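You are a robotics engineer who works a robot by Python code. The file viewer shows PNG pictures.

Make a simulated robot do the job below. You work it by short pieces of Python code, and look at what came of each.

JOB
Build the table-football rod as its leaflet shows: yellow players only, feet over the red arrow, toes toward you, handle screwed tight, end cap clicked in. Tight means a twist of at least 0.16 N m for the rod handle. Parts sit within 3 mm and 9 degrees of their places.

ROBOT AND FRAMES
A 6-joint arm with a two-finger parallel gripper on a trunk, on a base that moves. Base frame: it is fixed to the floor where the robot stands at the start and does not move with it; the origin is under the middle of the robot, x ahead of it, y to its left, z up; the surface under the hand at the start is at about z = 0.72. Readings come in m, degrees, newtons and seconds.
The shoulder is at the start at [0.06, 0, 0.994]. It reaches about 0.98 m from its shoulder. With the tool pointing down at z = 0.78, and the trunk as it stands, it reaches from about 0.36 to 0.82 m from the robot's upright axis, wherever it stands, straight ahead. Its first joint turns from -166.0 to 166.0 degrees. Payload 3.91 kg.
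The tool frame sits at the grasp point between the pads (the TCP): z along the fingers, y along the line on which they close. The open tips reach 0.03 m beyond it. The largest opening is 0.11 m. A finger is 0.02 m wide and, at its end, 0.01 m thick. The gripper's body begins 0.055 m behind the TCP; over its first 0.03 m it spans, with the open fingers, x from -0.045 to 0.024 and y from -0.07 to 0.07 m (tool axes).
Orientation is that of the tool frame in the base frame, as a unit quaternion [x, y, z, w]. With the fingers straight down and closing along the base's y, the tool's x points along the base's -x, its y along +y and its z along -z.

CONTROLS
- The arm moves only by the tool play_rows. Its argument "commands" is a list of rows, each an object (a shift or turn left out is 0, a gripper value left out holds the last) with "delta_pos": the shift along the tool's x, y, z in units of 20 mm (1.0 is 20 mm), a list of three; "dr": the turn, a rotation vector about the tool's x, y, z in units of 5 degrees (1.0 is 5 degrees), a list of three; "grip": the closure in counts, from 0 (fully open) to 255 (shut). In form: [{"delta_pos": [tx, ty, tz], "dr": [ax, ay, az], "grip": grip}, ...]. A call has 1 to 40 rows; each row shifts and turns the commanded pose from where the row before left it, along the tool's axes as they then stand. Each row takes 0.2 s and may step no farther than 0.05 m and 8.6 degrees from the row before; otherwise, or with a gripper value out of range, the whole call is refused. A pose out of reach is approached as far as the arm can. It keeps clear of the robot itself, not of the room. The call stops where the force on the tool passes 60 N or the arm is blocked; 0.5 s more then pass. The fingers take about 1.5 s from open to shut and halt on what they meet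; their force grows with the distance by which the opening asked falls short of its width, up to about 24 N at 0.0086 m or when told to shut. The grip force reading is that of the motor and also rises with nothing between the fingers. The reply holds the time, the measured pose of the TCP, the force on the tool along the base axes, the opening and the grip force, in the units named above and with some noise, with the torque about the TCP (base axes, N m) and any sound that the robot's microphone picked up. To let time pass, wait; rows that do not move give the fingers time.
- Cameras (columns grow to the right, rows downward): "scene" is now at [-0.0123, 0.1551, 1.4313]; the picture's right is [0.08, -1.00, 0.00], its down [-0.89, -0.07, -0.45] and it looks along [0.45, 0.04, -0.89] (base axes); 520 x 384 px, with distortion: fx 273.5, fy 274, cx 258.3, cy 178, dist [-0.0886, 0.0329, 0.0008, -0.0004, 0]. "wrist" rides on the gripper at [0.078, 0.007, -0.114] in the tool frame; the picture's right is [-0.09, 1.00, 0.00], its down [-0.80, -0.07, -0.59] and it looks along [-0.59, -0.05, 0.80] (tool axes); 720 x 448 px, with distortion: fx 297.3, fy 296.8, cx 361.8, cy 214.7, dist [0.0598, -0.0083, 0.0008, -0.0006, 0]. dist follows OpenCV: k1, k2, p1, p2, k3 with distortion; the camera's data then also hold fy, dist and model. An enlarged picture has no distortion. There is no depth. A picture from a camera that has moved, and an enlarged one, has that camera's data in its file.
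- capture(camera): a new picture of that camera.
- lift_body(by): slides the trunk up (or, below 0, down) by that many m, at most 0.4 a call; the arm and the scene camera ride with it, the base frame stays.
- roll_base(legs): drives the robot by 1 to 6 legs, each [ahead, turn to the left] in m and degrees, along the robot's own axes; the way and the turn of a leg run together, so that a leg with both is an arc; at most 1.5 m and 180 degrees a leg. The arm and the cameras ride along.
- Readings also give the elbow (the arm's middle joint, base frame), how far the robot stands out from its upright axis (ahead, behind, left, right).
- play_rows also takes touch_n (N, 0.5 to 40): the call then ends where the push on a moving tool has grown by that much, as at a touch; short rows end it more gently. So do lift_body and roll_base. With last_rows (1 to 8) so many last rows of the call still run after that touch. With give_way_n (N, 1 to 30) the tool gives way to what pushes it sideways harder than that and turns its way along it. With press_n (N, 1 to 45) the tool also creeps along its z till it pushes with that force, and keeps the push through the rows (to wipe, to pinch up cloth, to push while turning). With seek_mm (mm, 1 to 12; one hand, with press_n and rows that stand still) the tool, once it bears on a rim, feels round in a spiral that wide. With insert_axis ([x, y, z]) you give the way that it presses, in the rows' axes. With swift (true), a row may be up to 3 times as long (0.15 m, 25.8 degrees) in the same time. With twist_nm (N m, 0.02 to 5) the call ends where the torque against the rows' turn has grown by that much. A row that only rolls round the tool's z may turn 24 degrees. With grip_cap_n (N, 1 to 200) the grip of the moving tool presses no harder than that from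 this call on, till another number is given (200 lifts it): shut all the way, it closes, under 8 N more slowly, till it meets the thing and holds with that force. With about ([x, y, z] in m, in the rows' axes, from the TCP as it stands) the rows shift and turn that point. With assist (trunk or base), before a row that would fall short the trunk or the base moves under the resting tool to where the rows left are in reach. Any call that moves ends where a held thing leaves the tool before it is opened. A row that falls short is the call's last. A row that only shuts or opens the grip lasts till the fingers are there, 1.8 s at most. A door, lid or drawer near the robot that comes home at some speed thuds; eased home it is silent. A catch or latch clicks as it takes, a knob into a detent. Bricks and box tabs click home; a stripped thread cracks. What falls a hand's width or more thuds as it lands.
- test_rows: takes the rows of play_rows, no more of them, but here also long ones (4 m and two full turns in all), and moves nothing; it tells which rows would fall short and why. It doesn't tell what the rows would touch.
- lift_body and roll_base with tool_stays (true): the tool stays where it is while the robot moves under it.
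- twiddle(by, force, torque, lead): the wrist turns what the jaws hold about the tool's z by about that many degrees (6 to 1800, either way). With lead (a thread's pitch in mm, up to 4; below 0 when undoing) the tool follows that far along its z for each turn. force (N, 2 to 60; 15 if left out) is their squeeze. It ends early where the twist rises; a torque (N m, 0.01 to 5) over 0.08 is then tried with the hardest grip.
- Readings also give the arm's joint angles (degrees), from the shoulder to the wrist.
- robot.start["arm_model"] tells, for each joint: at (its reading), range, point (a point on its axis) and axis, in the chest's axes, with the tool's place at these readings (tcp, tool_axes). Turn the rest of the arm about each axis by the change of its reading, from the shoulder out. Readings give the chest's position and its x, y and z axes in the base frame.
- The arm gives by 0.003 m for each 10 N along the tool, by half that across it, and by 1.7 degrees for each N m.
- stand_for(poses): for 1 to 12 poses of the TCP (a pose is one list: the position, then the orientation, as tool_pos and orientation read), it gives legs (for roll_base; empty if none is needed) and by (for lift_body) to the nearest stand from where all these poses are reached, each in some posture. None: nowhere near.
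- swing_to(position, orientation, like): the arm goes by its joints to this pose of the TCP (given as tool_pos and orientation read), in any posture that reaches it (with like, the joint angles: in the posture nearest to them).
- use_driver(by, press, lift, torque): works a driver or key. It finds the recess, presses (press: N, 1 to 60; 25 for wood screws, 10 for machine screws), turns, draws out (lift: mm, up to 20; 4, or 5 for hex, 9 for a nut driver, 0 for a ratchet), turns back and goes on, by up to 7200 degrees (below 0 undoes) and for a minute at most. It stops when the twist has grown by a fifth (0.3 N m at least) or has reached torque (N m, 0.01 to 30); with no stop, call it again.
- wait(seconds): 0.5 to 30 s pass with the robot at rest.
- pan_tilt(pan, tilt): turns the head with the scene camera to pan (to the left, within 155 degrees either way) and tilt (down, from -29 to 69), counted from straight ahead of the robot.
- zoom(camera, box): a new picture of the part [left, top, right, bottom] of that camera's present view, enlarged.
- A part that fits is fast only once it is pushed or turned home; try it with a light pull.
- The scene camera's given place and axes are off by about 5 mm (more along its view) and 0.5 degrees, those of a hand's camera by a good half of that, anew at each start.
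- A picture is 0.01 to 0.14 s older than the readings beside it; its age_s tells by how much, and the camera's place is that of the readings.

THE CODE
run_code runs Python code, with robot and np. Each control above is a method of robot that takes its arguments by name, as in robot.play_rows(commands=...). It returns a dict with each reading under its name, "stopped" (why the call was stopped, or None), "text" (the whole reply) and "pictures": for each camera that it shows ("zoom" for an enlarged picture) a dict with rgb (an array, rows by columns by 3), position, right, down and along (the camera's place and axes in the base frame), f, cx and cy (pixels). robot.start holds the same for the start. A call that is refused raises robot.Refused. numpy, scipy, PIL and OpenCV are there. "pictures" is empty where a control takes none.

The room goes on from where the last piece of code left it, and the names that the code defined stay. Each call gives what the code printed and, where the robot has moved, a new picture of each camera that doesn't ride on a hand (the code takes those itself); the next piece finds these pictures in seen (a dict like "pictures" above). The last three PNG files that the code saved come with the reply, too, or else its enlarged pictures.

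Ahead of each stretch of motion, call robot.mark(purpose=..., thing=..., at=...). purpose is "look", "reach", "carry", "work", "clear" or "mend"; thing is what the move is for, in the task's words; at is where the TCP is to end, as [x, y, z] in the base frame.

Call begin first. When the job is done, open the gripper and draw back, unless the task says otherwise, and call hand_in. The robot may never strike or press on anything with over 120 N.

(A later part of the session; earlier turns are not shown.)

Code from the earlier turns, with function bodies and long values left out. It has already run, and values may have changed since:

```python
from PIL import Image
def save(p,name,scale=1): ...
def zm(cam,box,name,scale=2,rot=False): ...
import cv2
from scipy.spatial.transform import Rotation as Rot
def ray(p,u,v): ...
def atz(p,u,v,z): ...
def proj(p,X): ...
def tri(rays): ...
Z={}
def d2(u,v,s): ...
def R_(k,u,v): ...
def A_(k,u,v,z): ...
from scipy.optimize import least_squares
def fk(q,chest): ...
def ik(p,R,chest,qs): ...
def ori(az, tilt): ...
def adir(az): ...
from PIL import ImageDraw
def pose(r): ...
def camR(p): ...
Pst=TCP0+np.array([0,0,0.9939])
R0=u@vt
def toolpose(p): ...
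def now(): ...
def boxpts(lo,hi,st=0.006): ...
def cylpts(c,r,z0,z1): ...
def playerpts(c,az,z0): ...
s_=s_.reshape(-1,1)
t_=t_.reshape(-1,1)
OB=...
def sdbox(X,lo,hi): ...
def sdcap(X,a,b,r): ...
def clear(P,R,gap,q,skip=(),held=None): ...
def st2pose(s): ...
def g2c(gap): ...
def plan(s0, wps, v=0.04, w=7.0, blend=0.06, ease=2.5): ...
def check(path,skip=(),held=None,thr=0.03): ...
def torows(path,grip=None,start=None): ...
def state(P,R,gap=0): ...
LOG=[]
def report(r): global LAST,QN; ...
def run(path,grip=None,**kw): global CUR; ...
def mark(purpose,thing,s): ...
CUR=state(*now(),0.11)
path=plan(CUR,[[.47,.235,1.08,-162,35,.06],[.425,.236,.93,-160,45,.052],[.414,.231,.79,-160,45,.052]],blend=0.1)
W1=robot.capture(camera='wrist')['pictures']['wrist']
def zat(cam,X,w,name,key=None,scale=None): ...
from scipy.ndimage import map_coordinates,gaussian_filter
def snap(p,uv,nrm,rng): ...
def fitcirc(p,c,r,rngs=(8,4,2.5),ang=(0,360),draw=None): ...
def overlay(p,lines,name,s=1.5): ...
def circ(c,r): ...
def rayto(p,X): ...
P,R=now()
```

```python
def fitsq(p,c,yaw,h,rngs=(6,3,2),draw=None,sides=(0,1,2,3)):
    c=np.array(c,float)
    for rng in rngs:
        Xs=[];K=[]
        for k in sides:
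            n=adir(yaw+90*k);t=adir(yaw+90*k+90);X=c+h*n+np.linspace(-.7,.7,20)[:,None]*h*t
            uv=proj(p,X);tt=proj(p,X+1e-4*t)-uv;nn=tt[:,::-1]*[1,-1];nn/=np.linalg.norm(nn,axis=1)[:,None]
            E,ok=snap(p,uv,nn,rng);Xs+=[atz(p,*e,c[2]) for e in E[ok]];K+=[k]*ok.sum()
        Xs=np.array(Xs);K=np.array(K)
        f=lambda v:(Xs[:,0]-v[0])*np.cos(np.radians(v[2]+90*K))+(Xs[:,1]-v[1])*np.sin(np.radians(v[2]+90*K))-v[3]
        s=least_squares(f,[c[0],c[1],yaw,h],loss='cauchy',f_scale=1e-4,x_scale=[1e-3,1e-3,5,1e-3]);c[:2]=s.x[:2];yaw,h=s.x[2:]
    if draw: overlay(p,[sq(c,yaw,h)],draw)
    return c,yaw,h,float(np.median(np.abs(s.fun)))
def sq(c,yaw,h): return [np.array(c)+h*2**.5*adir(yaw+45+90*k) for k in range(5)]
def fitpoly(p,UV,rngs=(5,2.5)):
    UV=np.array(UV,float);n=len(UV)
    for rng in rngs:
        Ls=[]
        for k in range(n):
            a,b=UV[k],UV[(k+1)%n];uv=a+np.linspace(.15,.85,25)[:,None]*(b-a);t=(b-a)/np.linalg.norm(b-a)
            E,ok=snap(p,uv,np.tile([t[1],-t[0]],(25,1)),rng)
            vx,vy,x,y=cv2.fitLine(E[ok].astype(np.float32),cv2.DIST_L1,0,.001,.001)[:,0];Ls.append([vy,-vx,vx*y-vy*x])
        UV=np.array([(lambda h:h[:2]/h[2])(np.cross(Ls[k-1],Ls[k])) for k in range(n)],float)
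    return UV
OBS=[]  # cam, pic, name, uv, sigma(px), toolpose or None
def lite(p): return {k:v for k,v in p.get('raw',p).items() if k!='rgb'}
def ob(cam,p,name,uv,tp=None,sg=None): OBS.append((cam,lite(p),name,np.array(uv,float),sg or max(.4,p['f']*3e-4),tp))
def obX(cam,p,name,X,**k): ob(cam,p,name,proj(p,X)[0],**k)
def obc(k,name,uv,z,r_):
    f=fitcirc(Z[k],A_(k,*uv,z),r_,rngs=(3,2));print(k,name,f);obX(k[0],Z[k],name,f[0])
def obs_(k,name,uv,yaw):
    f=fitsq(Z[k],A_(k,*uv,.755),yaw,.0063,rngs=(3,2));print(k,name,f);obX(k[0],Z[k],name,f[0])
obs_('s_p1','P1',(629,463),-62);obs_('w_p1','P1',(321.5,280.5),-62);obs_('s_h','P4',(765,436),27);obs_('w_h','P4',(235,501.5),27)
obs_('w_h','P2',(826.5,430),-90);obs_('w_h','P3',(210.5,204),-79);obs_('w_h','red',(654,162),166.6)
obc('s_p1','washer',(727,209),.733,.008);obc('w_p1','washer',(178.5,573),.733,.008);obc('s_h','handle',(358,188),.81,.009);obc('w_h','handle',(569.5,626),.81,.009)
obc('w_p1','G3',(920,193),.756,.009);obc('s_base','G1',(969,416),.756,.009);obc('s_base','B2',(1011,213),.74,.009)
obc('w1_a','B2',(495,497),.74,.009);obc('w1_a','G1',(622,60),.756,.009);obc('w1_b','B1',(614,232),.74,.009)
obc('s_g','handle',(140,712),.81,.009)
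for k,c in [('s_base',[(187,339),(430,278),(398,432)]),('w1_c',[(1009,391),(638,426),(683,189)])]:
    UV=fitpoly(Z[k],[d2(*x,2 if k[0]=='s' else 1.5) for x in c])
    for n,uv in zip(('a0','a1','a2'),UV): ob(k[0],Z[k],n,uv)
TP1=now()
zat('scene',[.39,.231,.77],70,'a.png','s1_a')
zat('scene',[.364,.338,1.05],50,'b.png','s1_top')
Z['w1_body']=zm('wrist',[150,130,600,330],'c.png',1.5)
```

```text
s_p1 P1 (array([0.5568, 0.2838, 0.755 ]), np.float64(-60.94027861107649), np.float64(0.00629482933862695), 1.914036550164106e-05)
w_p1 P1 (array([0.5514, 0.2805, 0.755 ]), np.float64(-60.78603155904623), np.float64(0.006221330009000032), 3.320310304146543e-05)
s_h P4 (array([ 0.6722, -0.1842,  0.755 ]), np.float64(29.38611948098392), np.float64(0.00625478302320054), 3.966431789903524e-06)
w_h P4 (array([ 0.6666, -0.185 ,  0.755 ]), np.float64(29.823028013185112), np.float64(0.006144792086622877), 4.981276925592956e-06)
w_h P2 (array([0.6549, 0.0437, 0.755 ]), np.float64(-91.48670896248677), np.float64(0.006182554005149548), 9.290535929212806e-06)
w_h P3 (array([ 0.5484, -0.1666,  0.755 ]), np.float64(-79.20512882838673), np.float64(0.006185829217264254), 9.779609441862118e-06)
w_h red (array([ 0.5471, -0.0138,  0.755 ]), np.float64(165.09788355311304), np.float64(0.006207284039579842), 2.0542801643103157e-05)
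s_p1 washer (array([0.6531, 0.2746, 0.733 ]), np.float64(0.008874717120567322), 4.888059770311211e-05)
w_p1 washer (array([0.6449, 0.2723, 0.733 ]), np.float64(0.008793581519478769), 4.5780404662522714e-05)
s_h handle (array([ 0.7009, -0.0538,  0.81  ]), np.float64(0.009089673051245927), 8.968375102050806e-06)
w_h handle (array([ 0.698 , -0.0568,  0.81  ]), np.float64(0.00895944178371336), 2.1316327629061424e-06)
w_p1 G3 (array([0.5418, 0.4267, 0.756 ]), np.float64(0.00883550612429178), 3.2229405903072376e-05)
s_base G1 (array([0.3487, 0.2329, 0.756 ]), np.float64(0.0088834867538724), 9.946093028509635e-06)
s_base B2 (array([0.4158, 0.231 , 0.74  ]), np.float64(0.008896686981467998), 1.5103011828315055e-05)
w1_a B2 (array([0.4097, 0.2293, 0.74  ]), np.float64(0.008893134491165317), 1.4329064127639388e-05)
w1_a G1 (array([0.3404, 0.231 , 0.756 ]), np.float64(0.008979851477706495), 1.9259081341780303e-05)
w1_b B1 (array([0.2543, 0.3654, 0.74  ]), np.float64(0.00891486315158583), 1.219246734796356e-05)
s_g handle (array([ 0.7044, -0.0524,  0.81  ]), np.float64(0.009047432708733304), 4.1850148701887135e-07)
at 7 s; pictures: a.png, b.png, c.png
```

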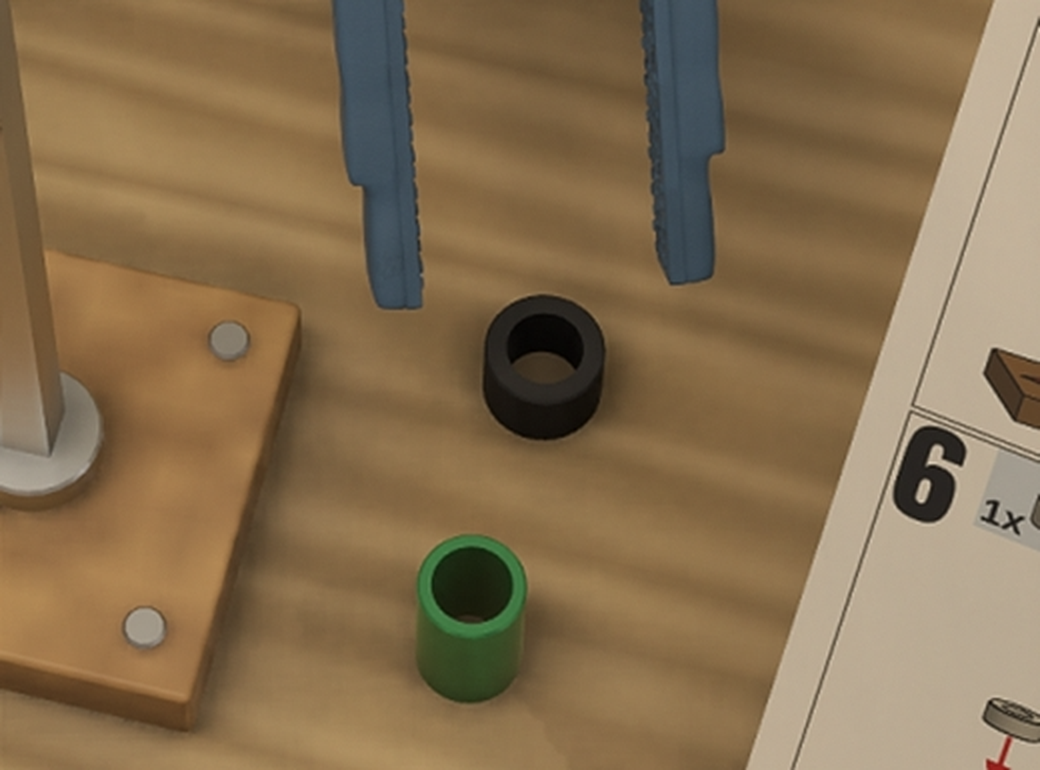

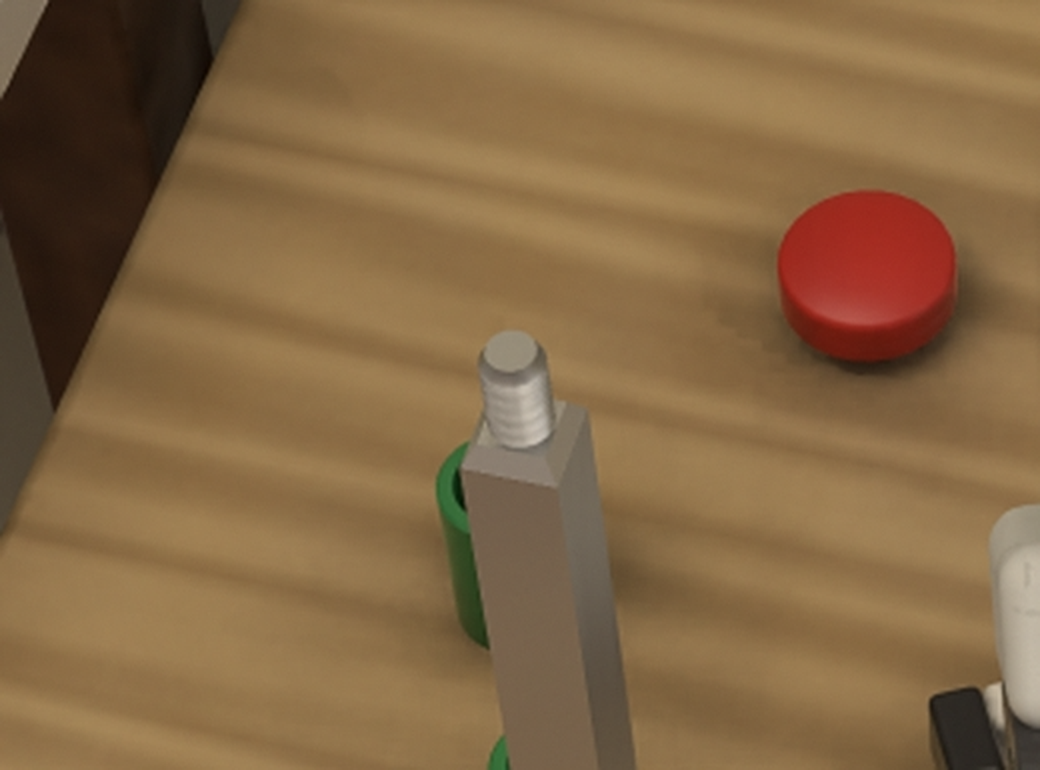

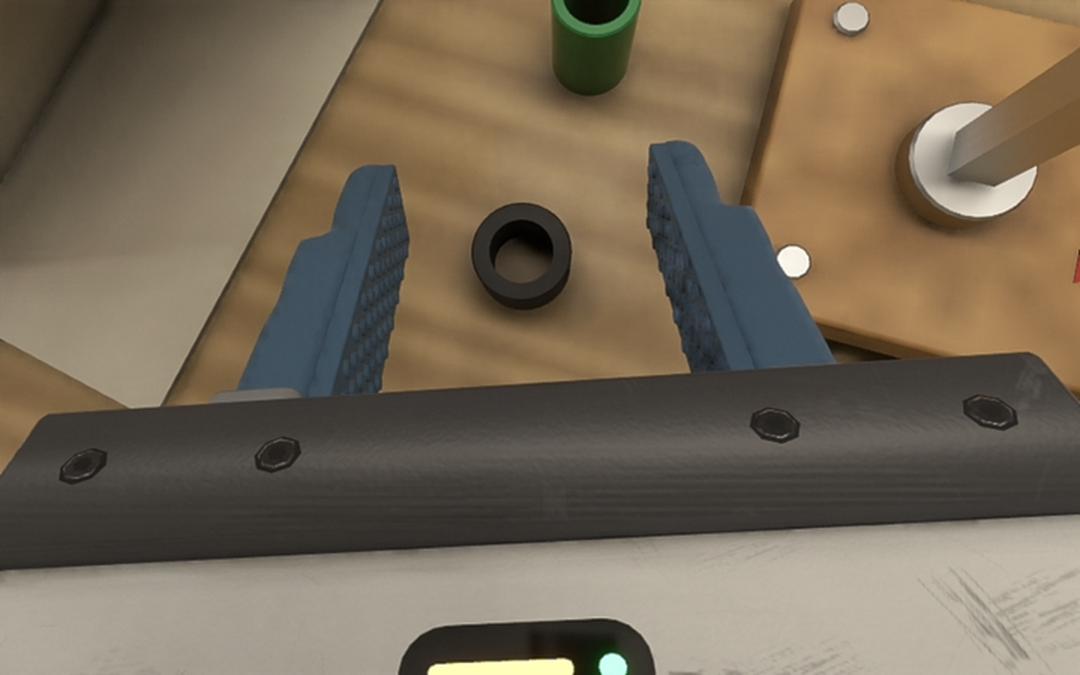

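```python
def obp(k,name,uv,tp=None,sg=1.0): ob(k[0],Z[k],name,d2(*uv,2 if k[0]=='s' else 1.5),tp,sg)
obc('s1_a','B2',(545,348),.74,.009);obc('s1_a','G1',(472,584),.756,.009)
obp('s1_top','top',(511.5,352),sg=.8);obp('s_top','top',(459,197),sg=.8)
for n,a,b in [('T-tip',(278,350),(669,284)),('T+tip',(713,315),(421,307)),('T-step',(121,479),(724,152)),('T+step',(885,421),(350,183))]:
    obp('w1_a',n,a,TP1);obp('s1_a',n,b,TP1)
for n,a in [('T-so',(83,465.5)),('T-si',(277.5,454)),('T+si',(775,425)),('T+so',(990,411.5))]: obp('w1_body',n,a,TP1,.6)
TPs=(Pst+[0,.0002,0],R0)
obp('s_g','T+so',(319,430),TPs,.6);obp('s_g','T+si',(407,444),TPs,.6)
for n,a,b,c in [('scr1',(678,501),(301,22),(144,627)),('scr2',(720,244),(211,393),(228,339))]:
    obp('s_base',n,a,sg=.7);obp('w1_c',n,b,sg=.7);obp('s1_a',n,c,sg=.7)
CAL=dict(w=np.zeros(6),s=np.zeros(6))
def corr(p,cam,cal=None):
    e=(cal or CAL)[cam[0]];raw=p.get('raw',p);Rc=camR(raw);M=Rc@Rot.from_rotvec(e[3:]).as_matrix()
    q=dict(raw);q.update(position=raw['position']+Rc@e[:3],right=M[:,0],down=M[:,1],along=M[:,2],raw=raw);return q
SAMEZ=[['P1','P2','P3','P4','red'],['a0','a1','a2'],['G1','G3'],['B1','B2'],['scr1','scr2']]
PTS={}
def bundle(verbose=True):
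    key=lambda n:'T'+n[2:] if n[0]=='T' else n
    names=sorted({key(o[2]) for o in OBS});ix={n:12+3*i for i,n in enumerate(names)}
    x0=np.zeros(12+3*len(names));x0[:6]=CAL['w'];x0[6:12]=CAL['s']
    pre=[]
    for cam,p,n,uv,sg,tp in OBS:
        Rc=camR(p);d=Rc.T@ray(p,*uv)[1];pre.append((Rc,d[:2]/d[2]))
    for n in names:
        if n in PTS: X=PTS[n]
        else:
            o=[o for o in OBS if key(o[2])==n]
            if n[0]=='T': X=np.array([.01,.03,0.]) if n[1]!='s' or n=='Tstep' else np.array([.02,.03,-.07])
            elif len(o)>1: X=tri([ray(a[1],*a[3]) for a in o])[0]
            else: X=atz(o[0][1],*o[0][3],.75)
        x0[ix[n]:ix[n]+3]=X
    def res(x):
        E={'w':(x[:3],Rot.from_rotvec(x[3:6]).as_matrix()),'s':(x[6:9],Rot.from_rotvec(x[9:12]).as_matrix())};out=[]
        for (cam,p,n,uv,sg,tp),(Rc,xy) in zip(OBS,pre):
            X=x[ix[key(n)]:ix[key(n)]+3]
            if n[0]=='T': X=tp[0]+tp[1]@(X*[1,1 if n[1]=='+' else -1,1])
            c=E[cam][1].T@(Rc.T@(X-p['position'])-E[cam][0])
            s=np.hypot(sg/p['f'],0.0001/c[2]);out+=list((c[:2]/c[2]-xy)/s)
        out+=list(x[:3]/.002)+list(x[3:6]/.004)+list(x[6:9]/.005)+list(x[9:12]/.008)
        for g in SAMEZ:
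            zs=np.array([x[ix[n]+2] for n in g if n in ix]);out+=list((zs-zs.mean())/.0002)
        out+=list((x[12:]-x0[12:])/1.)
        return np.array(out)
    s=least_squares(res,x0,x_scale=1e-3);s=least_squares(res,s.x,x_scale=1e-3,loss='soft_l1')
    sd=np.sqrt(np.diag(np.linalg.inv(s.jac.T@s.jac)))
    CAL['w']=s.x[:6];CAL['s']=s.x[6:12]
    for n in names: PTS[n]=s.x[ix[n]:ix[n]+3]
    print('wrist',s.x[:3]*1e3,np.degrees(s.x[3:6]),'+-',sd[:3]*1e3,np.degrees(sd[3:6]));print('scene',s.x[6:9]*1e3,np.degrees(s.x[9:12]))
    rr=s.fun[:2*len(OBS)].reshape(-1,2);print('rms',np.sqrt((rr**2).mean()),'bad',[(i,o[0],o[2],r_.round(1)) for i,(o,r_) in enumerate(zip(OBS,rr)) if np.abs(r_).max()>2.5])
    if verbose:
        for n in names: print(n,PTS[n],(sd[ix[n]:ix[n]+3]*1e3).round(2))
bundle()
```

```text
s1_a B2 (array([0.4156, 0.2325, 0.74  ]), np.float64(0.008889167856629788), 2.5048424822377534e-05)
s1_a G1 (array([0.3483, 0.2343, 0.756 ]), np.float64(0.008909283676650429), 1.1032605963295396e-05)
wrist [-2.5463  1.5602  0.3862] [-0.1522 -0.0047 -0.0544] +- [0.1893 1.1746 1.1341] [0.1495 0.0869 0.0612]
scene [ 0.1795  0.2446 -0.8057] [-0.2532  0.227  -0.1051]
rms 0.3156860920981888 bad []
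B1 [0.2565 0.3634 0.7389] [1.56 0.63 0.99]
B2 [0.4123 0.2273 0.7389] [1.4  0.55 0.94]
G1 [0.3441 0.2291 0.7572] [1.35 0.52 0.83]
G3 [0.5439 0.4233 0.7572] [1.74 1.49 0.88]
P1 [0.5561 0.2809 0.7497] [1.85 0.84 1.76]
P2 [0.6613 0.0415 0.7497] [2.35 0.72 1.78]
P3 [ 0.5535 -0.1714  0.7497] [2.03 1.   1.78]
P4 [ 0.6735 -0.1901  0.7497] [2.52 1.16 1.79]
Tsi [ 0.0211  0.0252 -0.063 ] [1.67 0.51 1.34]
Tso [ 0.021   0.0461 -0.0628] [1.44 0.68 1.28]
Tstep [0.0081 0.0411 0.0017] [0.95 0.21 1.47]
Ttip [0.0081 0.0275 0.0308] [0.95 0.19 1.46]
a0 [0.3595 0.4265 0.739 ] [1.3  0.85 0.97]
a1 [0.3819 0.3691 0.739 ] [1.33 0.72 0.97]
a2 [0.3375 0.369  0.739 ] [1.32 0.68 0.94]
handle [ 0.7106 -0.0608  0.7975] [2.79 0.87 2.23]
red [ 0.5521 -0.0167  0.7497] [1.94 0.64 1.78]
scr1 [0.324  0.2982 0.7407] [1.33 0.58 0.88]
scr2 [0.3959 0.2984 0.7408] [1.36 0.62 0.91]
top [0.3607 0.3347 1.0599] [1.53 0.95 1.99]
washer [0.6489 0.2708 0.7313] [2.2  0.97 1.93]
at 7 s; pictures: none, as the robot has not moved
```

```python
def cap(cam): return corr(robot.capture(camera=cam)['pictures'][cam],cam)
def zat(cam,X,w,name=None,key=None,scale=None):
    p=cap(cam);u,v=proj(p,np.array(X))[0];H,W=p['rgb'].shape[:2];h=w*H/W
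    l=np.clip(u-w/2,0,W-w);t=np.clip(v-h/2,0,H-h)
    z=corr(robot.zoom(camera=cam,box=[int(l),int(t),int(l+w),int(t+h)])['pictures']['zoom'],cam)
    if name: save(z,name,scale or (2 if cam=='scene' else 1.5))
    if key: Z[key]=z
    return z
def grip(c,**kw):
    r=robot.play_rows(commands=[dict(grip=c)],**kw);report(r);CUR[5]=r['finger_gap'];return r
s=[.4123,.2273,.7375,-160,45,.052]
mark('reach','black bumper',s)
r=run(plan(CUR,[s],v=.02))
z=zat('wrist',PTS['B2'],130);f=fitcirc(z,PTS['B2'],.0089);print(f);obX('w',z,'B2',f[0])
z=zat('wrist',PTS['G1'],130);f=fitcirc(z,PTS['G1'],.0089);print(f);obX('w',z,'G1',f[0])
if not r['stopped'] and abs(r['contact_force'][2])<3:
    r=grip(255)
z=zat('wrist',PTS['B2'],160,'a.png');f=fitcirc(z,PTS['B2'],.0089,rngs=(12,5,2.5));print(f)
zat('scene',PTS['B2'],70,'b.png');
```

```text
t 8.7 stopped None | G [   0.4127    0.2274    0.7384 -159.7222   44.9564    0.053 ] roll 0.11 F [1.1, 0.1, 0.1] M [-0.02, -0.01, 0.02] ff 0.1 chest z 1.1331 ["joints allow a turn about the tool's z of: [160.0, -170.0]"]
(array([0.4125, 0.2274, 0.7389]), np.float64(0.008847169853957323), 8.967164888791339e-05)
(array([0.3444, 0.2294, 0.7572]), np.float64(0.008984363076525101), 8.396979416707816e-05)
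t 9.7 stopped None | G [   0.4121    0.2276    0.7389 -159.7318   44.9694    0.0269] roll 0.07 F [-0.7, -0.3, 0.2] M [-0.03, 0.02, -0.01] ff 23.7 chest z 1.1331 ['mean force: [0.04, 0.33, 0.32]', "joints allow a turn about the tool's z of: [160.0, -170.0]"]
(array([0.4124, 0.2275, 0.7389]), np.float64(0.008886434584903739), 2.5720789499283567e-06)
at 10 s; pictures: scene, a.png, b.png
```

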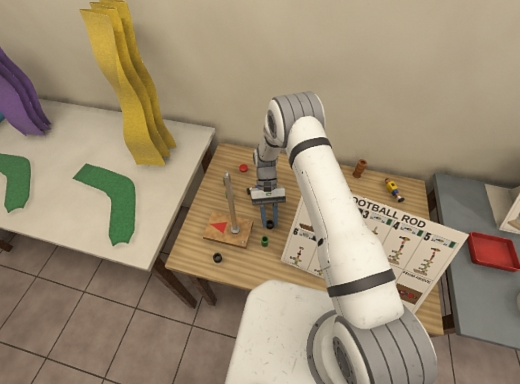

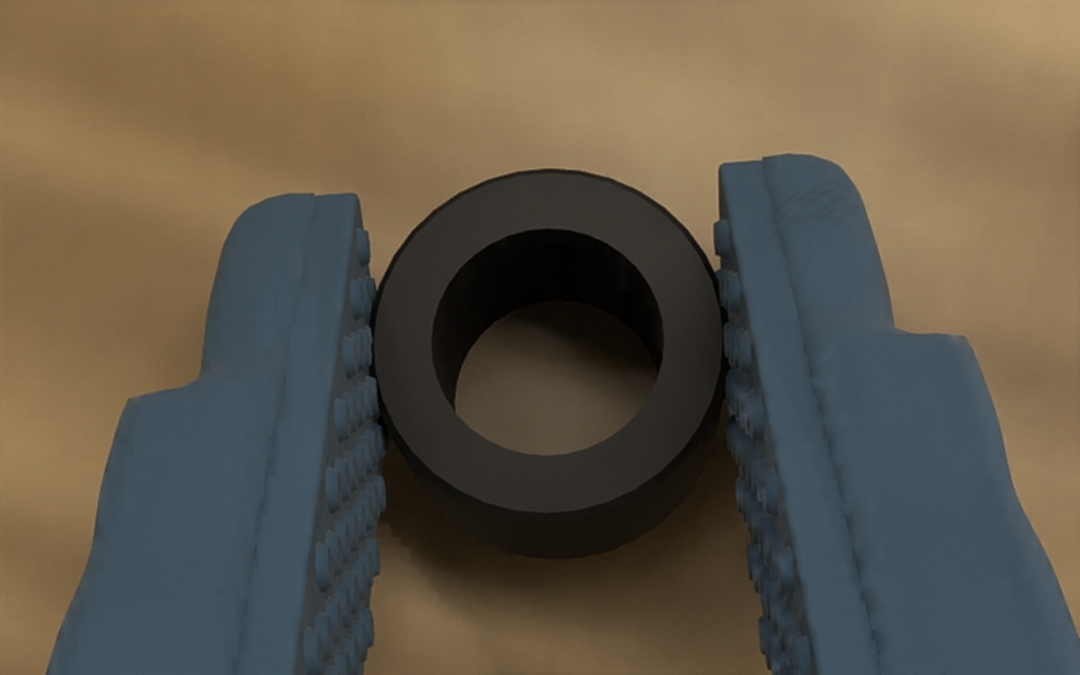

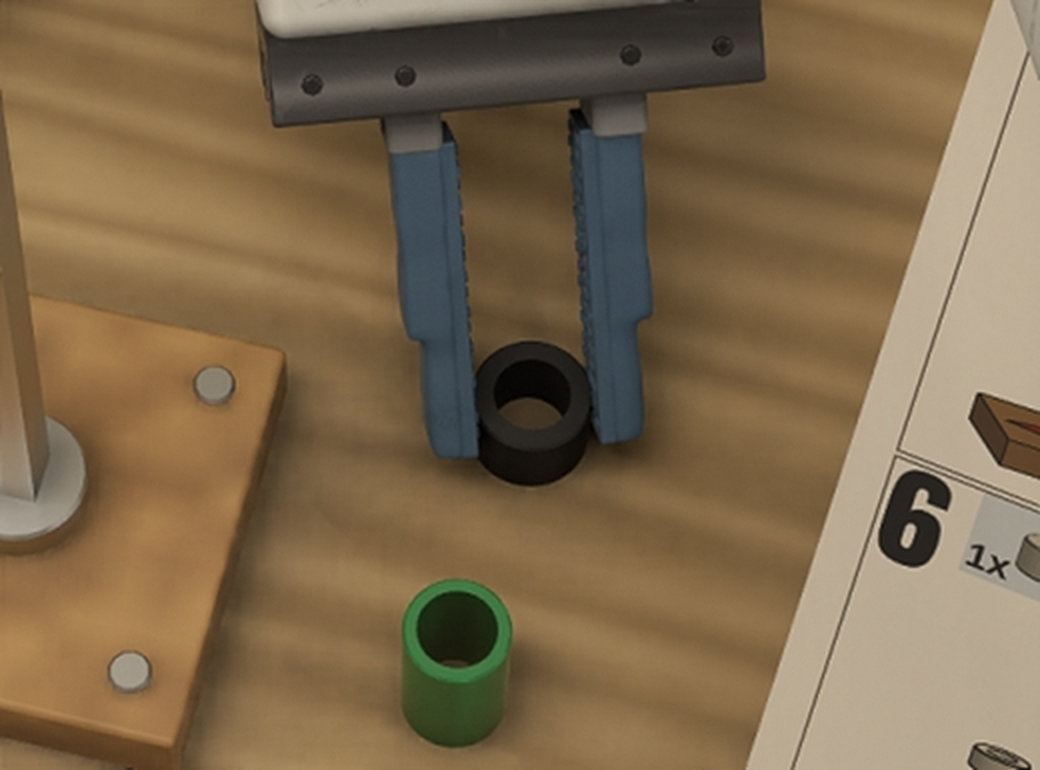

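```python
zat('scene',PTS['B2'],70,None,'s2');tp=now()
for n,a in [('T+so',(312,84)),('T+si',(405,75)),('T-si',(630,55)),('T-so',(723,46))]: obp('s2',n,a,tp,.7)
HELD=tp[1].T@(f[0]-tp[0]); HUP=tp[1].T@np.array([0,0,1.]); print(HELD,HUP)
CUR=np.array([.4126,.2272,.7388,-159.7,45.1,.027])
def run(path,grip=None,**kw):
    global CUR
    start=st2pose(CUR)
    for i in range(0,len(path),40):
        r=robot.play_rows(commands=torows(path[i:i+40],grip,start),**kw);start=st2pose(path[i:i+40][-1])
        if r['stopped']: break
    CUR=np.array(path[-1],float);report(r)
    s=state(*now(),CUR[5]);s[3]=CUR[3]+(s[3]-CUR[3]+180)%360-180
    if r['stopped']: CUR=s
    else: print('   err mm/deg',((s-CUR)*[1e3,1e3,1e3,1,1,0]).round(2)[:5])
    return r
OB['rod']=cylpts((.3605,.3345),.008,.74,1.06);OB['block']=boxpts([.31,.284,.735],[.41,.434,.74]);OB.pop('B2')
OB['back']=np.array([0.485,0.135,0.72])+s_*np.array([-0.072,-0.405,0])+t_*np.array([-0.04,0.007,0.268])
s=[.3605,.3345,1.090,-90,45,.027]
path=plan(CUR,[[.42,.235,.95,-158,45,.027],[.41,.27,1.13,-130,45,.027],[.3605,.3345,1.13,-90,45,.027],s],blend=[.1,.05,.03])
check(path)
mark('carry','black bumper',s)
r=run(path)
W2=cap('wrist');save(W2,'a.png',1.5)
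zat('wrist',PTS['top'],130,'b.png','w2_top');zat('scene',PTS['top'],60,'c.png','s2_top');
```

```text
[-0.0002 -0.0001  0.0199] [ 0.7067  0.0013 -0.7075]
18 rows; q range [-59.  33.  85. -22.  69. -25.] [-29.  70.  92.   7. 103.   5.] max step [3.1 4.7 2.2 2.9 4.5 3.7]
    rod (0.017, 'fing', [0.36, 0.334, 1.09])
    block (0.029, 'fing', [0.413, 0.228, 0.753])
t 13.7 stopped None | G [  0.3579   0.3337   1.0888 -90.0257  45.1      0.0269] roll 0.01 F [0.6, 0.2, 0.3] M [-0.03, 0.0, -0.02] ff 24.2 chest z 1.1331 ["joints allow a turn about the tool's z of: [190.0, -140.0]"]
   err mm/deg [-2.55 -0.83 -1.15 -0.03  0.1 ]
at 14 s; pictures: scene, a.png, b.png, c.png
```

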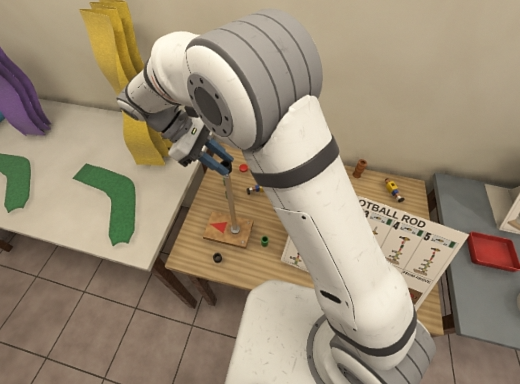

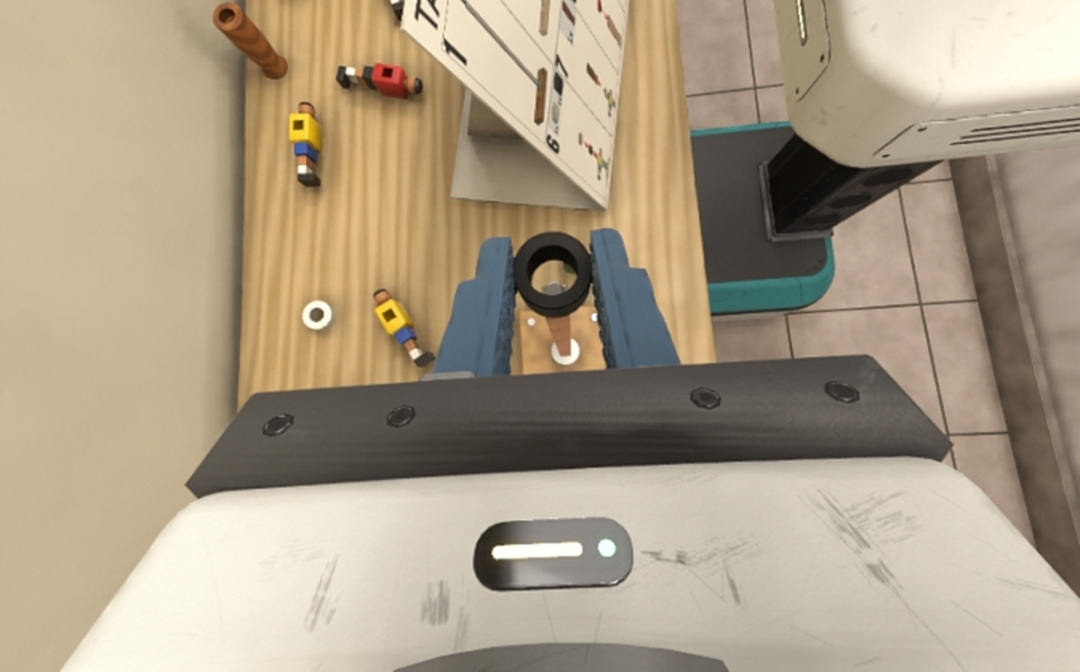

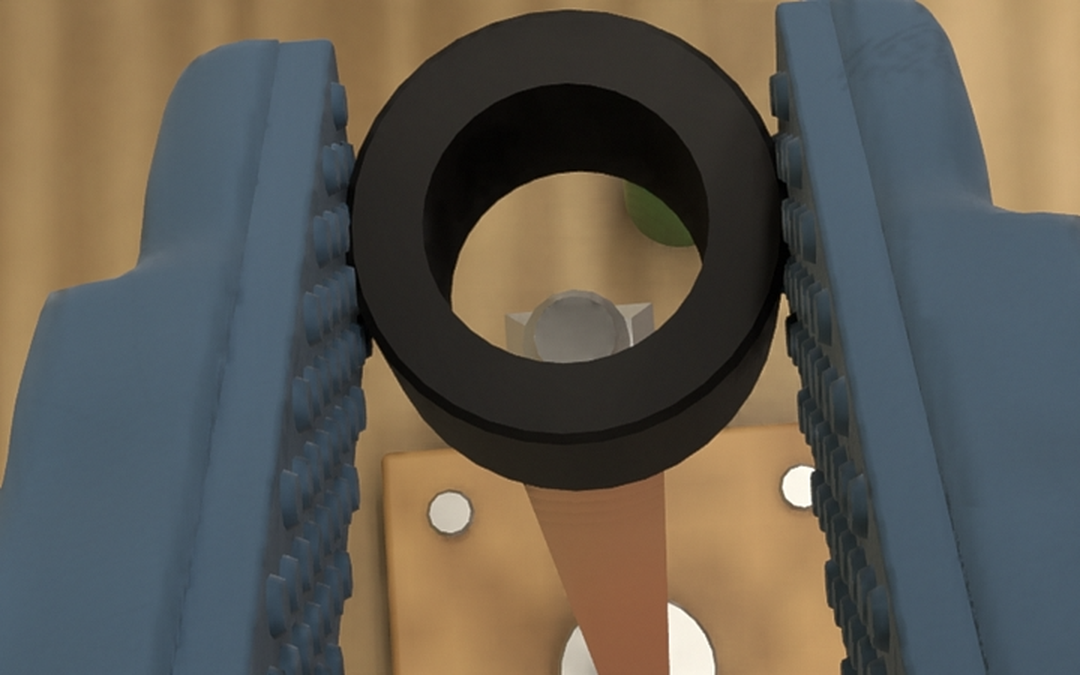

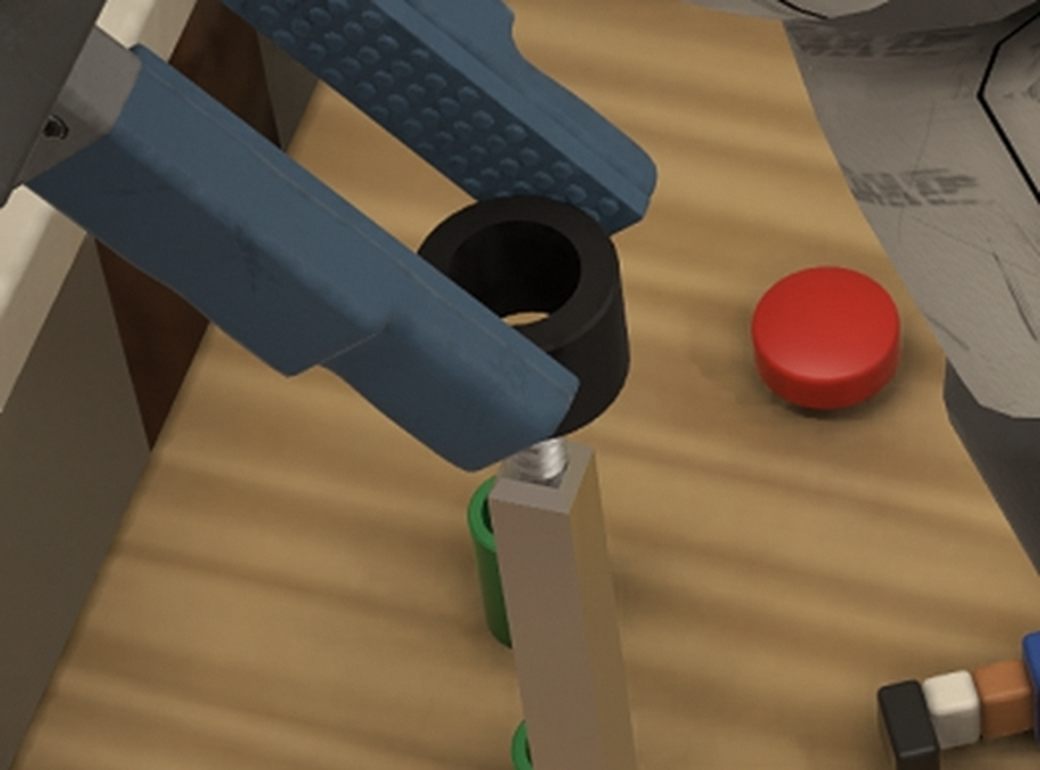

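```python
print(state(*now()))
YAW=dict(P1=-60.9,P2=-91.5,P3=-79.2,P4=29.6,red=165.1)
def obsauto(names,cam='wrist',w=120,rng=(8,4,2.5)):
    for n in names:
        z=zat(cam,PTS[n],w)
        if n in YAW: f=fitsq(z,PTS[n],YAW[n],.00625,rngs=rng)
        else: f=fitcirc(z,PTS[n],.0089,rngs=rng)
        print(n,(f[0]-PTS[n])*1e3,np.array(f[1:]).round(5).tolist())
        if f[-1]<1e-4: obX(cam[0],z,n,f[0])
obsauto(['P1','P2','red','washer','handle'])
z=zat('wrist',PTS['top'],130,None,'w2_top')
f=fitcirc(z,A_('w2_top',576,331,1.06),.003,rngs=(3,2),ang=(160,380),draw='a.png');print('top',f);obX('w',z,'top',f[0])
print('stud outer',fitcirc(z,A_('w2_top',576,340,1.058),.004,rngs=(3,2),ang=(200,340)))
obp('w2_top','scr2',(450,512),sg=.7)
bundle()
P,R=now();c=P+R@HELD;z=zat('wrist',c,130);print('ring',c,fitcirc(z,c,.0089),fitcirc(z,c-[0,0,.02],.0089,ang=(200,340)))
z=zat('scene',c,60);print('ring scene',fitcirc(z,c,.0089,ang=(-120,60),draw='b.png'))
```

```text
[  0.3579   0.3337   1.0888 -90.0257  45.1      0.    ]
P1 [-2.0107 -0.7022  0.    ] [-60.74693, 0.00632, 0.0]
P2 [-1.7296 -0.8051  0.    ] [-91.10128, 0.00633, 0.0]
red [-1.8446 -1.0686  0.    ] [165.36063, 0.00633, 0.0]
washer [-1.983  -0.7562  0.    ] [0.00889, 0.0]
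handle [-1.7303 -1.109   0.    ] [0.00932, 0.0]
top (array([0.3586, 0.3342, 1.06  ]), np.float64(0.002998828953960381), 7.80118122519261e-05)
stud outer (array([0.3586, 0.3347, 1.058 ]), np.float64(0.003957405432202954), 2.7810791680204974e-05)
wrist [-2.5306  0.1963 -1.6394] [-0.3051 -0.109  -0.0141] +- [0.1247 0.3403 0.5024] [0.0429 0.0413 0.0553]
scene [-0.9864  1.3894 -1.7201] [-0.1628  0.3187  0.0078]
rms 0.5826525825843709 bad []
B1 [0.2561 0.3631 0.7403] [0.56 0.37 0.66]
B2 [0.4117 0.227  0.7403] [0.23 0.13 0.6 ]
G1 [0.3435 0.229  0.7587] [0.23 0.17 0.51]
G3 [0.5434 0.4219 0.7587] [0.6  0.52 0.58]
P1 [0.5555 0.28   0.751 ] [0.66 0.25 0.93]
P2 [0.6606 0.0405 0.7511] [0.8  0.35 0.93]
P3 [ 0.5524 -0.1723  0.7511] [0.71 0.61 0.95]
P4 [ 0.6725 -0.1912  0.7511] [0.94 0.65 0.95]
Tsi [ 0.0232  0.0253 -0.0638] [0.68 0.21 0.44]
Tso [ 0.0232  0.0461 -0.0638] [0.62 0.29 0.4 ]
Tstep [0.0099 0.0412 0.001 ] [0.55 0.22 0.55]
Ttip [0.0098 0.0275 0.0302] [0.51 0.22 0.52]
a0 [0.3592 0.4259 0.7409] [0.34 0.3  0.53]
a1 [0.3815 0.3687 0.7409] [0.31 0.27 0.54]
a2 [0.3372 0.3686 0.7409] [0.31 0.26 0.53]
handle [ 0.7093 -0.0618  0.7995] [0.9  0.46 0.88]
red [ 0.551  -0.0177  0.7511] [0.62 0.37 0.93]
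scr1 [0.3235 0.2979 0.7424] [0.27 0.25 0.54]
scr2 [0.3953 0.2981 0.7425] [0.28 0.23 0.56]
top [0.3587 0.3338 1.0626] [0.15 0.3  0.52]
washer [0.6486 0.2699 0.7324] [0.84 0.27 1.05]
ring [0.3581 0.3339 1.0887] (array([0.3582, 0.3327, 1.0887]), np.float64(0.009021722177922116), 2.8891417537084407e-06) (array([0.3582, 0.3327, 1.0687]), np.float64(0.009031494304787346), 6.455813770816186e-06)
ring scene (array([0.3607, 0.3347, 1.0887]), np.float64(0.008904443125668371), 1.4339472524452224e-06)
at 14 s; pictures: a.png, b.png
```

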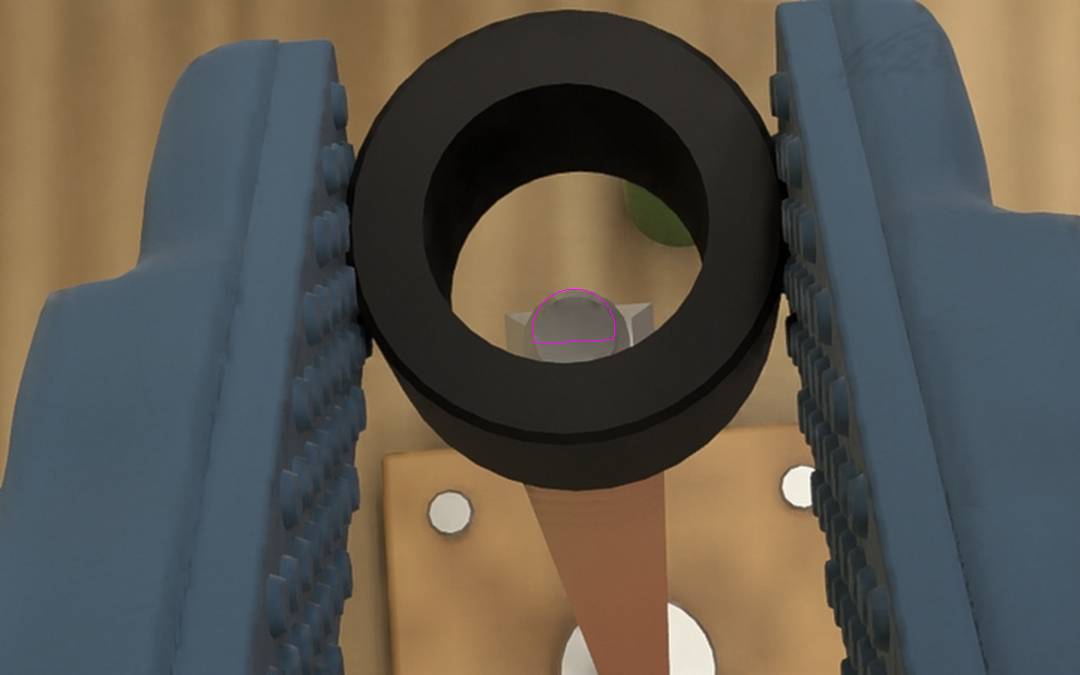

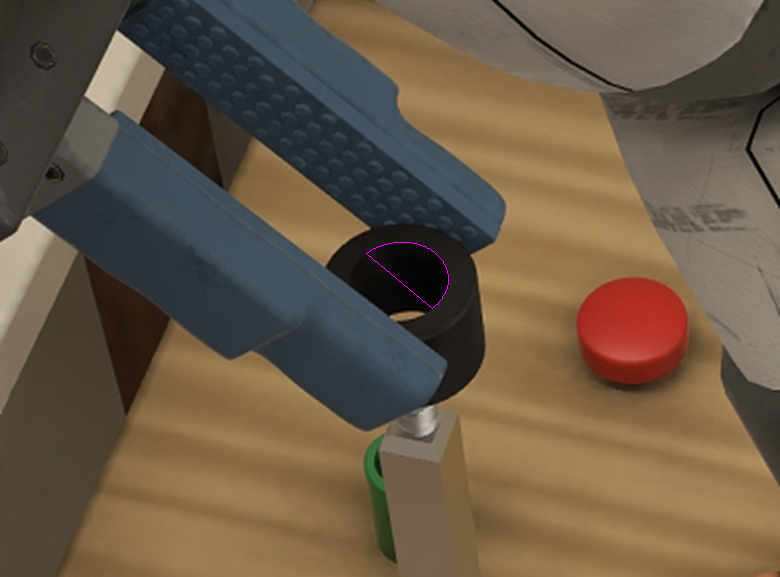

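```python
def byr(p,f,r): return p['position']+(f[0]-p['position'])*r/f[-2]
z=corr(Z['w1_c'],'w');print([atz(z,*d2(*c,1.5),.749) for c in [(459,198),(447,263),(518,280)]])
print('collar',tri([ray(z,*d2(447,263,1.5)),ray(corr(Z['s_base'],'s'),*d2(566,365,2))]))
z=corr(Z['s_top'],'s');print('shoulder',[atz(z,*d2(552,377,2),h) for h in (1.040,1.043,1.046)])
P,R=now();c=P+R@HELD;z=zat('wrist',c,130);c=byr(z,fitcirc(z,c,.0089),.0089);HELD=R.T@(c-P);print(c,HELD)
d=PTS['top']-c;print(d)
s1=CUR+[d[0],d[1],-.008,0,0,0];s=CUR+[d[0],d[1],-.05,0,0,0]
mark('carry','black bumper',[.359,.334,.768,-90,45,0])
r=run(plan(CUR,[s1,s],v=.005,blend=.003,ease=1),touch_n=6)
P,R=now();c=P+R@HELD;z=zat('wrist',c,160,'a.png','w3');print(c,byr(z,fitcirc(z,c,.0089),.0089))
f=fitcirc(z,PTS['top'],.003,rngs=(5,3,2));print(f,byr(z,f,.003))
```

```text
[array([0.3528, 0.3289, 0.749 ]), array([0.3646, 0.3293, 0.749 ]), array([0.3646, 0.3411, 0.749 ])]
collar (array([0.3603, 0.3323, 0.7393]), [0.0010004405541326083, 0.001000440554132592])
shoulder [array([0.358 , 0.3305, 1.04  ]), array([0.3552, 0.3291, 1.043 ]), array([0.3523, 0.3278, 1.046 ])]
[0.358  0.334  1.0899] [ 0.0005 -0.0001  0.019 ]
[ 0.0007 -0.0001 -0.0272]
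t 15.7 stopped stopped in row 7: the force on the tool changed by as much as was asked; the commanded pose now lies on the row's line, as far along as the tool got | G [  0.3611   0.3334   1.0654 -90.1724  44.9771   0.0269] roll -0.1 F [-1.4, 0.8, 0.7] M [0.02, 0.05, -0.02] ff 23.6 chest z 1.133 ["joints allow a turn about the tool's z of: [190.0, -140.0]", "stopped in row 7: the force on the tool changed by as much as was asked; the commanded pose now lies on the row's line, as far along as the tool got"]
[0.3612 0.3337 1.0664] [0.3613 0.3329 1.0671]
(array([0.3595, 0.334 , 1.0626]), np.float64(0.0030222071682606644), 1.3788924059963351e-06) [0.3595 0.3343 1.0638]
at 16 s; pictures: scene, a.png
```

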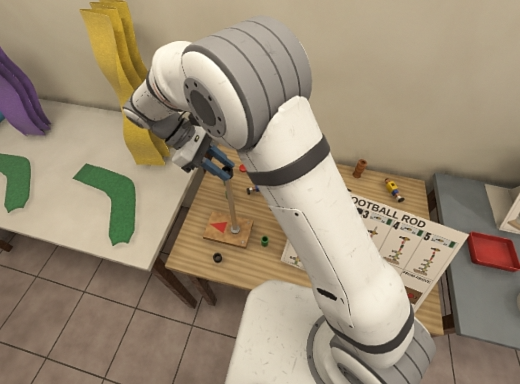

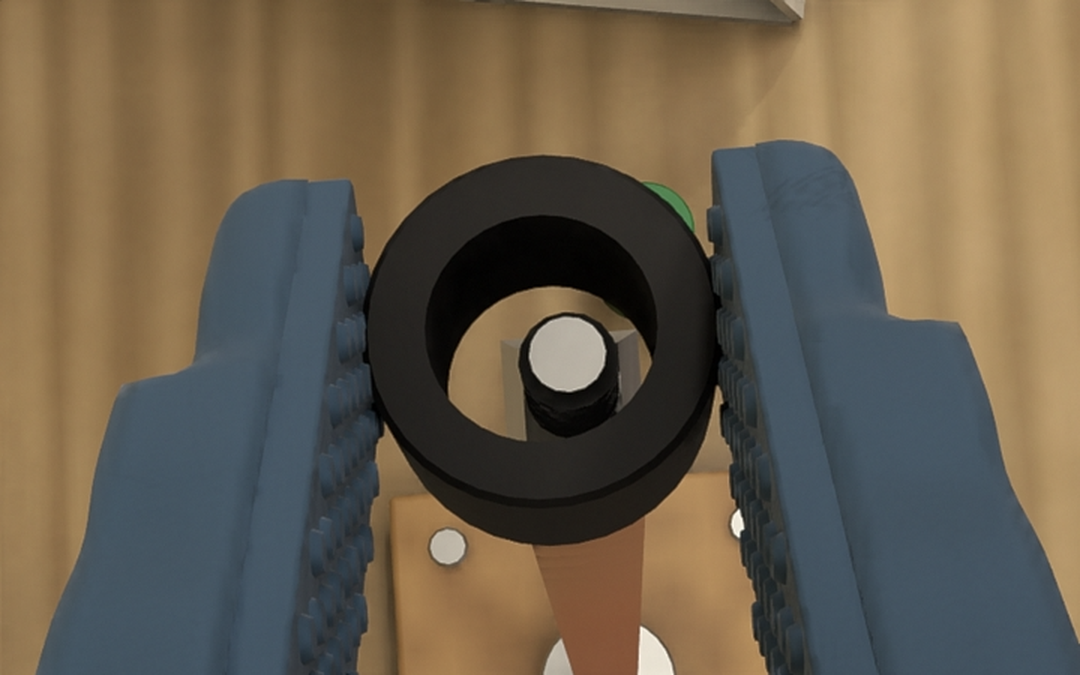

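```python
for a,b in LOG: print(np.array(a),b,(np.array(a)-b)*1e3)
print(LAST['text'])
CUR=np.array([s[0],s[1],CUR[2],-90,45,.027]);print(CUR)
s1=np.array([.3596,.3351,CUR[2]+.0003,-90,45,.027]);s=s1+[0,0,-.025,0,0,0]
r=run(np.vstack([s1,plan(s1,[s],v=.005,ease=1)]),touch_n=9)
P,R=now();c=P+R@HELD;z=zat('wrist',c,160,'a.png','w3');print(c,byr(z,fitcirc(z,c,.0089),.0089))
f=fitcirc(z,PTS['top'],.003,rngs=(7,3,2));print(f,byr(z,f,.003))
```

```text
[0.428  0.2356 0.8018] [0.427  0.2358 0.8029] [ 0.9751 -0.2224 -1.0572]
[0.4261 0.2323 0.7522] [0.426  0.2323 0.7526] [ 0.1046 -0.0201 -0.3886]
[0.4249 0.232  0.7537] [0.4254 0.2324 0.7531] [-0.4943 -0.4308  0.6016]
[0.3586 0.3487 1.103 ] [0.358  0.3478 1.103 ] [0.643  0.8672 0.0362]
[0.3601 0.3474 1.0787] [0.3612 0.3475 1.0795] [-1.0524 -0.106  -0.8219]
time_s: 15.7
tool_pos: [0.3601, 0.3474, 1.0787]
orientation: [-0.652, 0.653, -0.273, -0.271]
contact_force: [-1.4, 0.8, 0.7]
moment: [0.02, 0.05, -0.02]
finger_gap: 0.0269
finger_force: 23.6
joint angles: [-58.5, 36.7, 0.0, 93.0, -21.7, 90.7, -23.5]
elbow: [0.2022, 0.2284, 1.4289]
joints allow a turn about the tool's z of: [190.0, -140.0]
trunk travel left (down, up): [-0.558, 0.052]
robot x, y, heading: [-0.0048, 0.0043, -0.1]
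stands out: [0.418, 0.26, 0.557, 0.263]
chest position: [0.0006, 0.0, 1.133]
chest axes: [[1.0, 0.0, 0.0], [0.0, 1.0, -0.0001], [0.0, 0.0001, 1.0]]
head pan, tilt: [14.0, 54.0]
stopped in row 7: the force on the tool changed by as much as was asked; the commanded pose now lies on the row's line, as far along as the tool got
[  0.3612   0.3344   1.0654 -90.      45.       0.027 ]
t 17.5 stopped None | G [  0.3604   0.3339   1.0399 -90.0922  44.9128   0.0269] roll -0.11 F [0.5, -1.1, -0.7] M [0.0, -0.01, 0.0] ff 24.5 chest z 1.1331 ["joints allow a turn about the tool's z of: [190.0, -150.0]"]
   err mm/deg [ 0.8  -1.15 -0.74 -0.09 -0.09]
[0.3605 0.3343 1.041 ] [0.3606 0.3335 1.0417]
(array([0.3597, 0.3338, 1.0626]), np.float64(0.0031157202116970473), 5.1015838694167676e-05) [0.3596 0.3353 1.0674]
at 18 s; pictures: scene, a.png
```

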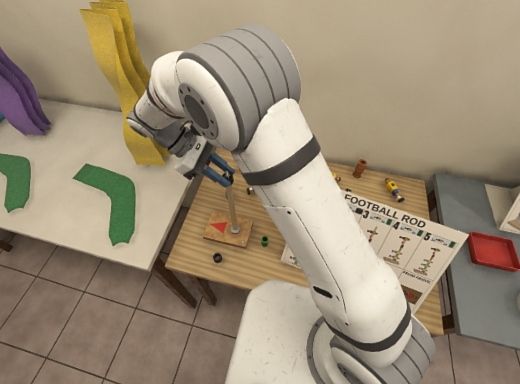

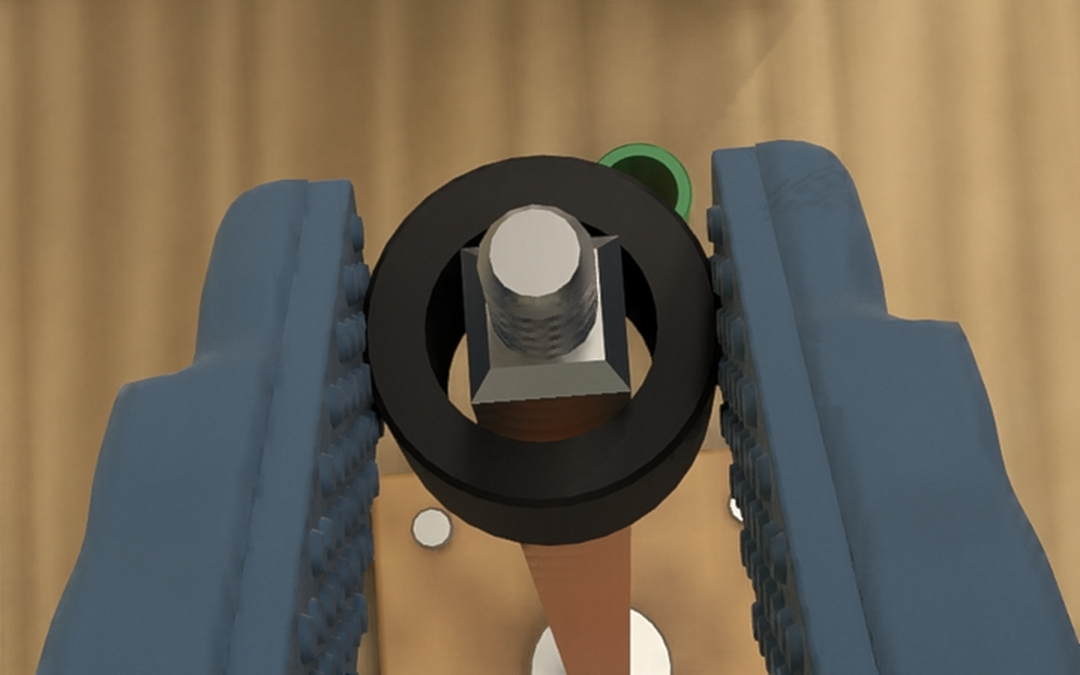

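```python
s=CUR.copy();s[2]=.779
r=run(plan(CUR,[s],v=.018))
if not r['stopped']:
    s[2]=.762
    r=run(plan(CUR,[s],v=.003,ease=1),touch_n=4)
P,R=now();c=P+R@HELD;z=zat('wrist',c,200,'a.png','w3');print(c,byr(z,fitcirc(z,c,.0089),.0089))
zat('scene',c,70,'b.png');save(cap('wrist'),'c.png',1.5)
```

```text
t 21.3 stopped None | G [  0.3592   0.334    0.777  -90.0333  44.8152   0.0269] roll -0.0 F [0.3, -0.7, 0.3] M [0.0, 0.01, 0.0] ff 24.3 chest z 1.133 ["joints allow a turn about the tool's z of: [180.0, -150.0]"]
   err mm/deg [-0.44 -1.09 -2.05 -0.03 -0.18]
t 23.0 stopped stopped in row 6: the force on the tool changed by as much as was asked; the commanded pose now lies on the row's line, as far along as the tool got | G [  0.3582   0.3335   0.7688 -90.0582  44.9503   0.0269] roll -0.08 F [2.7, 1.2, 1.8] M [-0.02, -0.03, 0.04] ff 23.5 chest z 1.133 ["joints allow a turn about the tool's z of: [180.0, -150.0]", "stopped in row 6: the force on the tool changed by as much as was asked; the commanded pose now lies on the row's line, as far along as the tool got"]
[0.3583 0.3338 0.7698] [0.3584 0.333  0.7705]
at 23 s; pictures: scene, a.png, b.png, c.png
```

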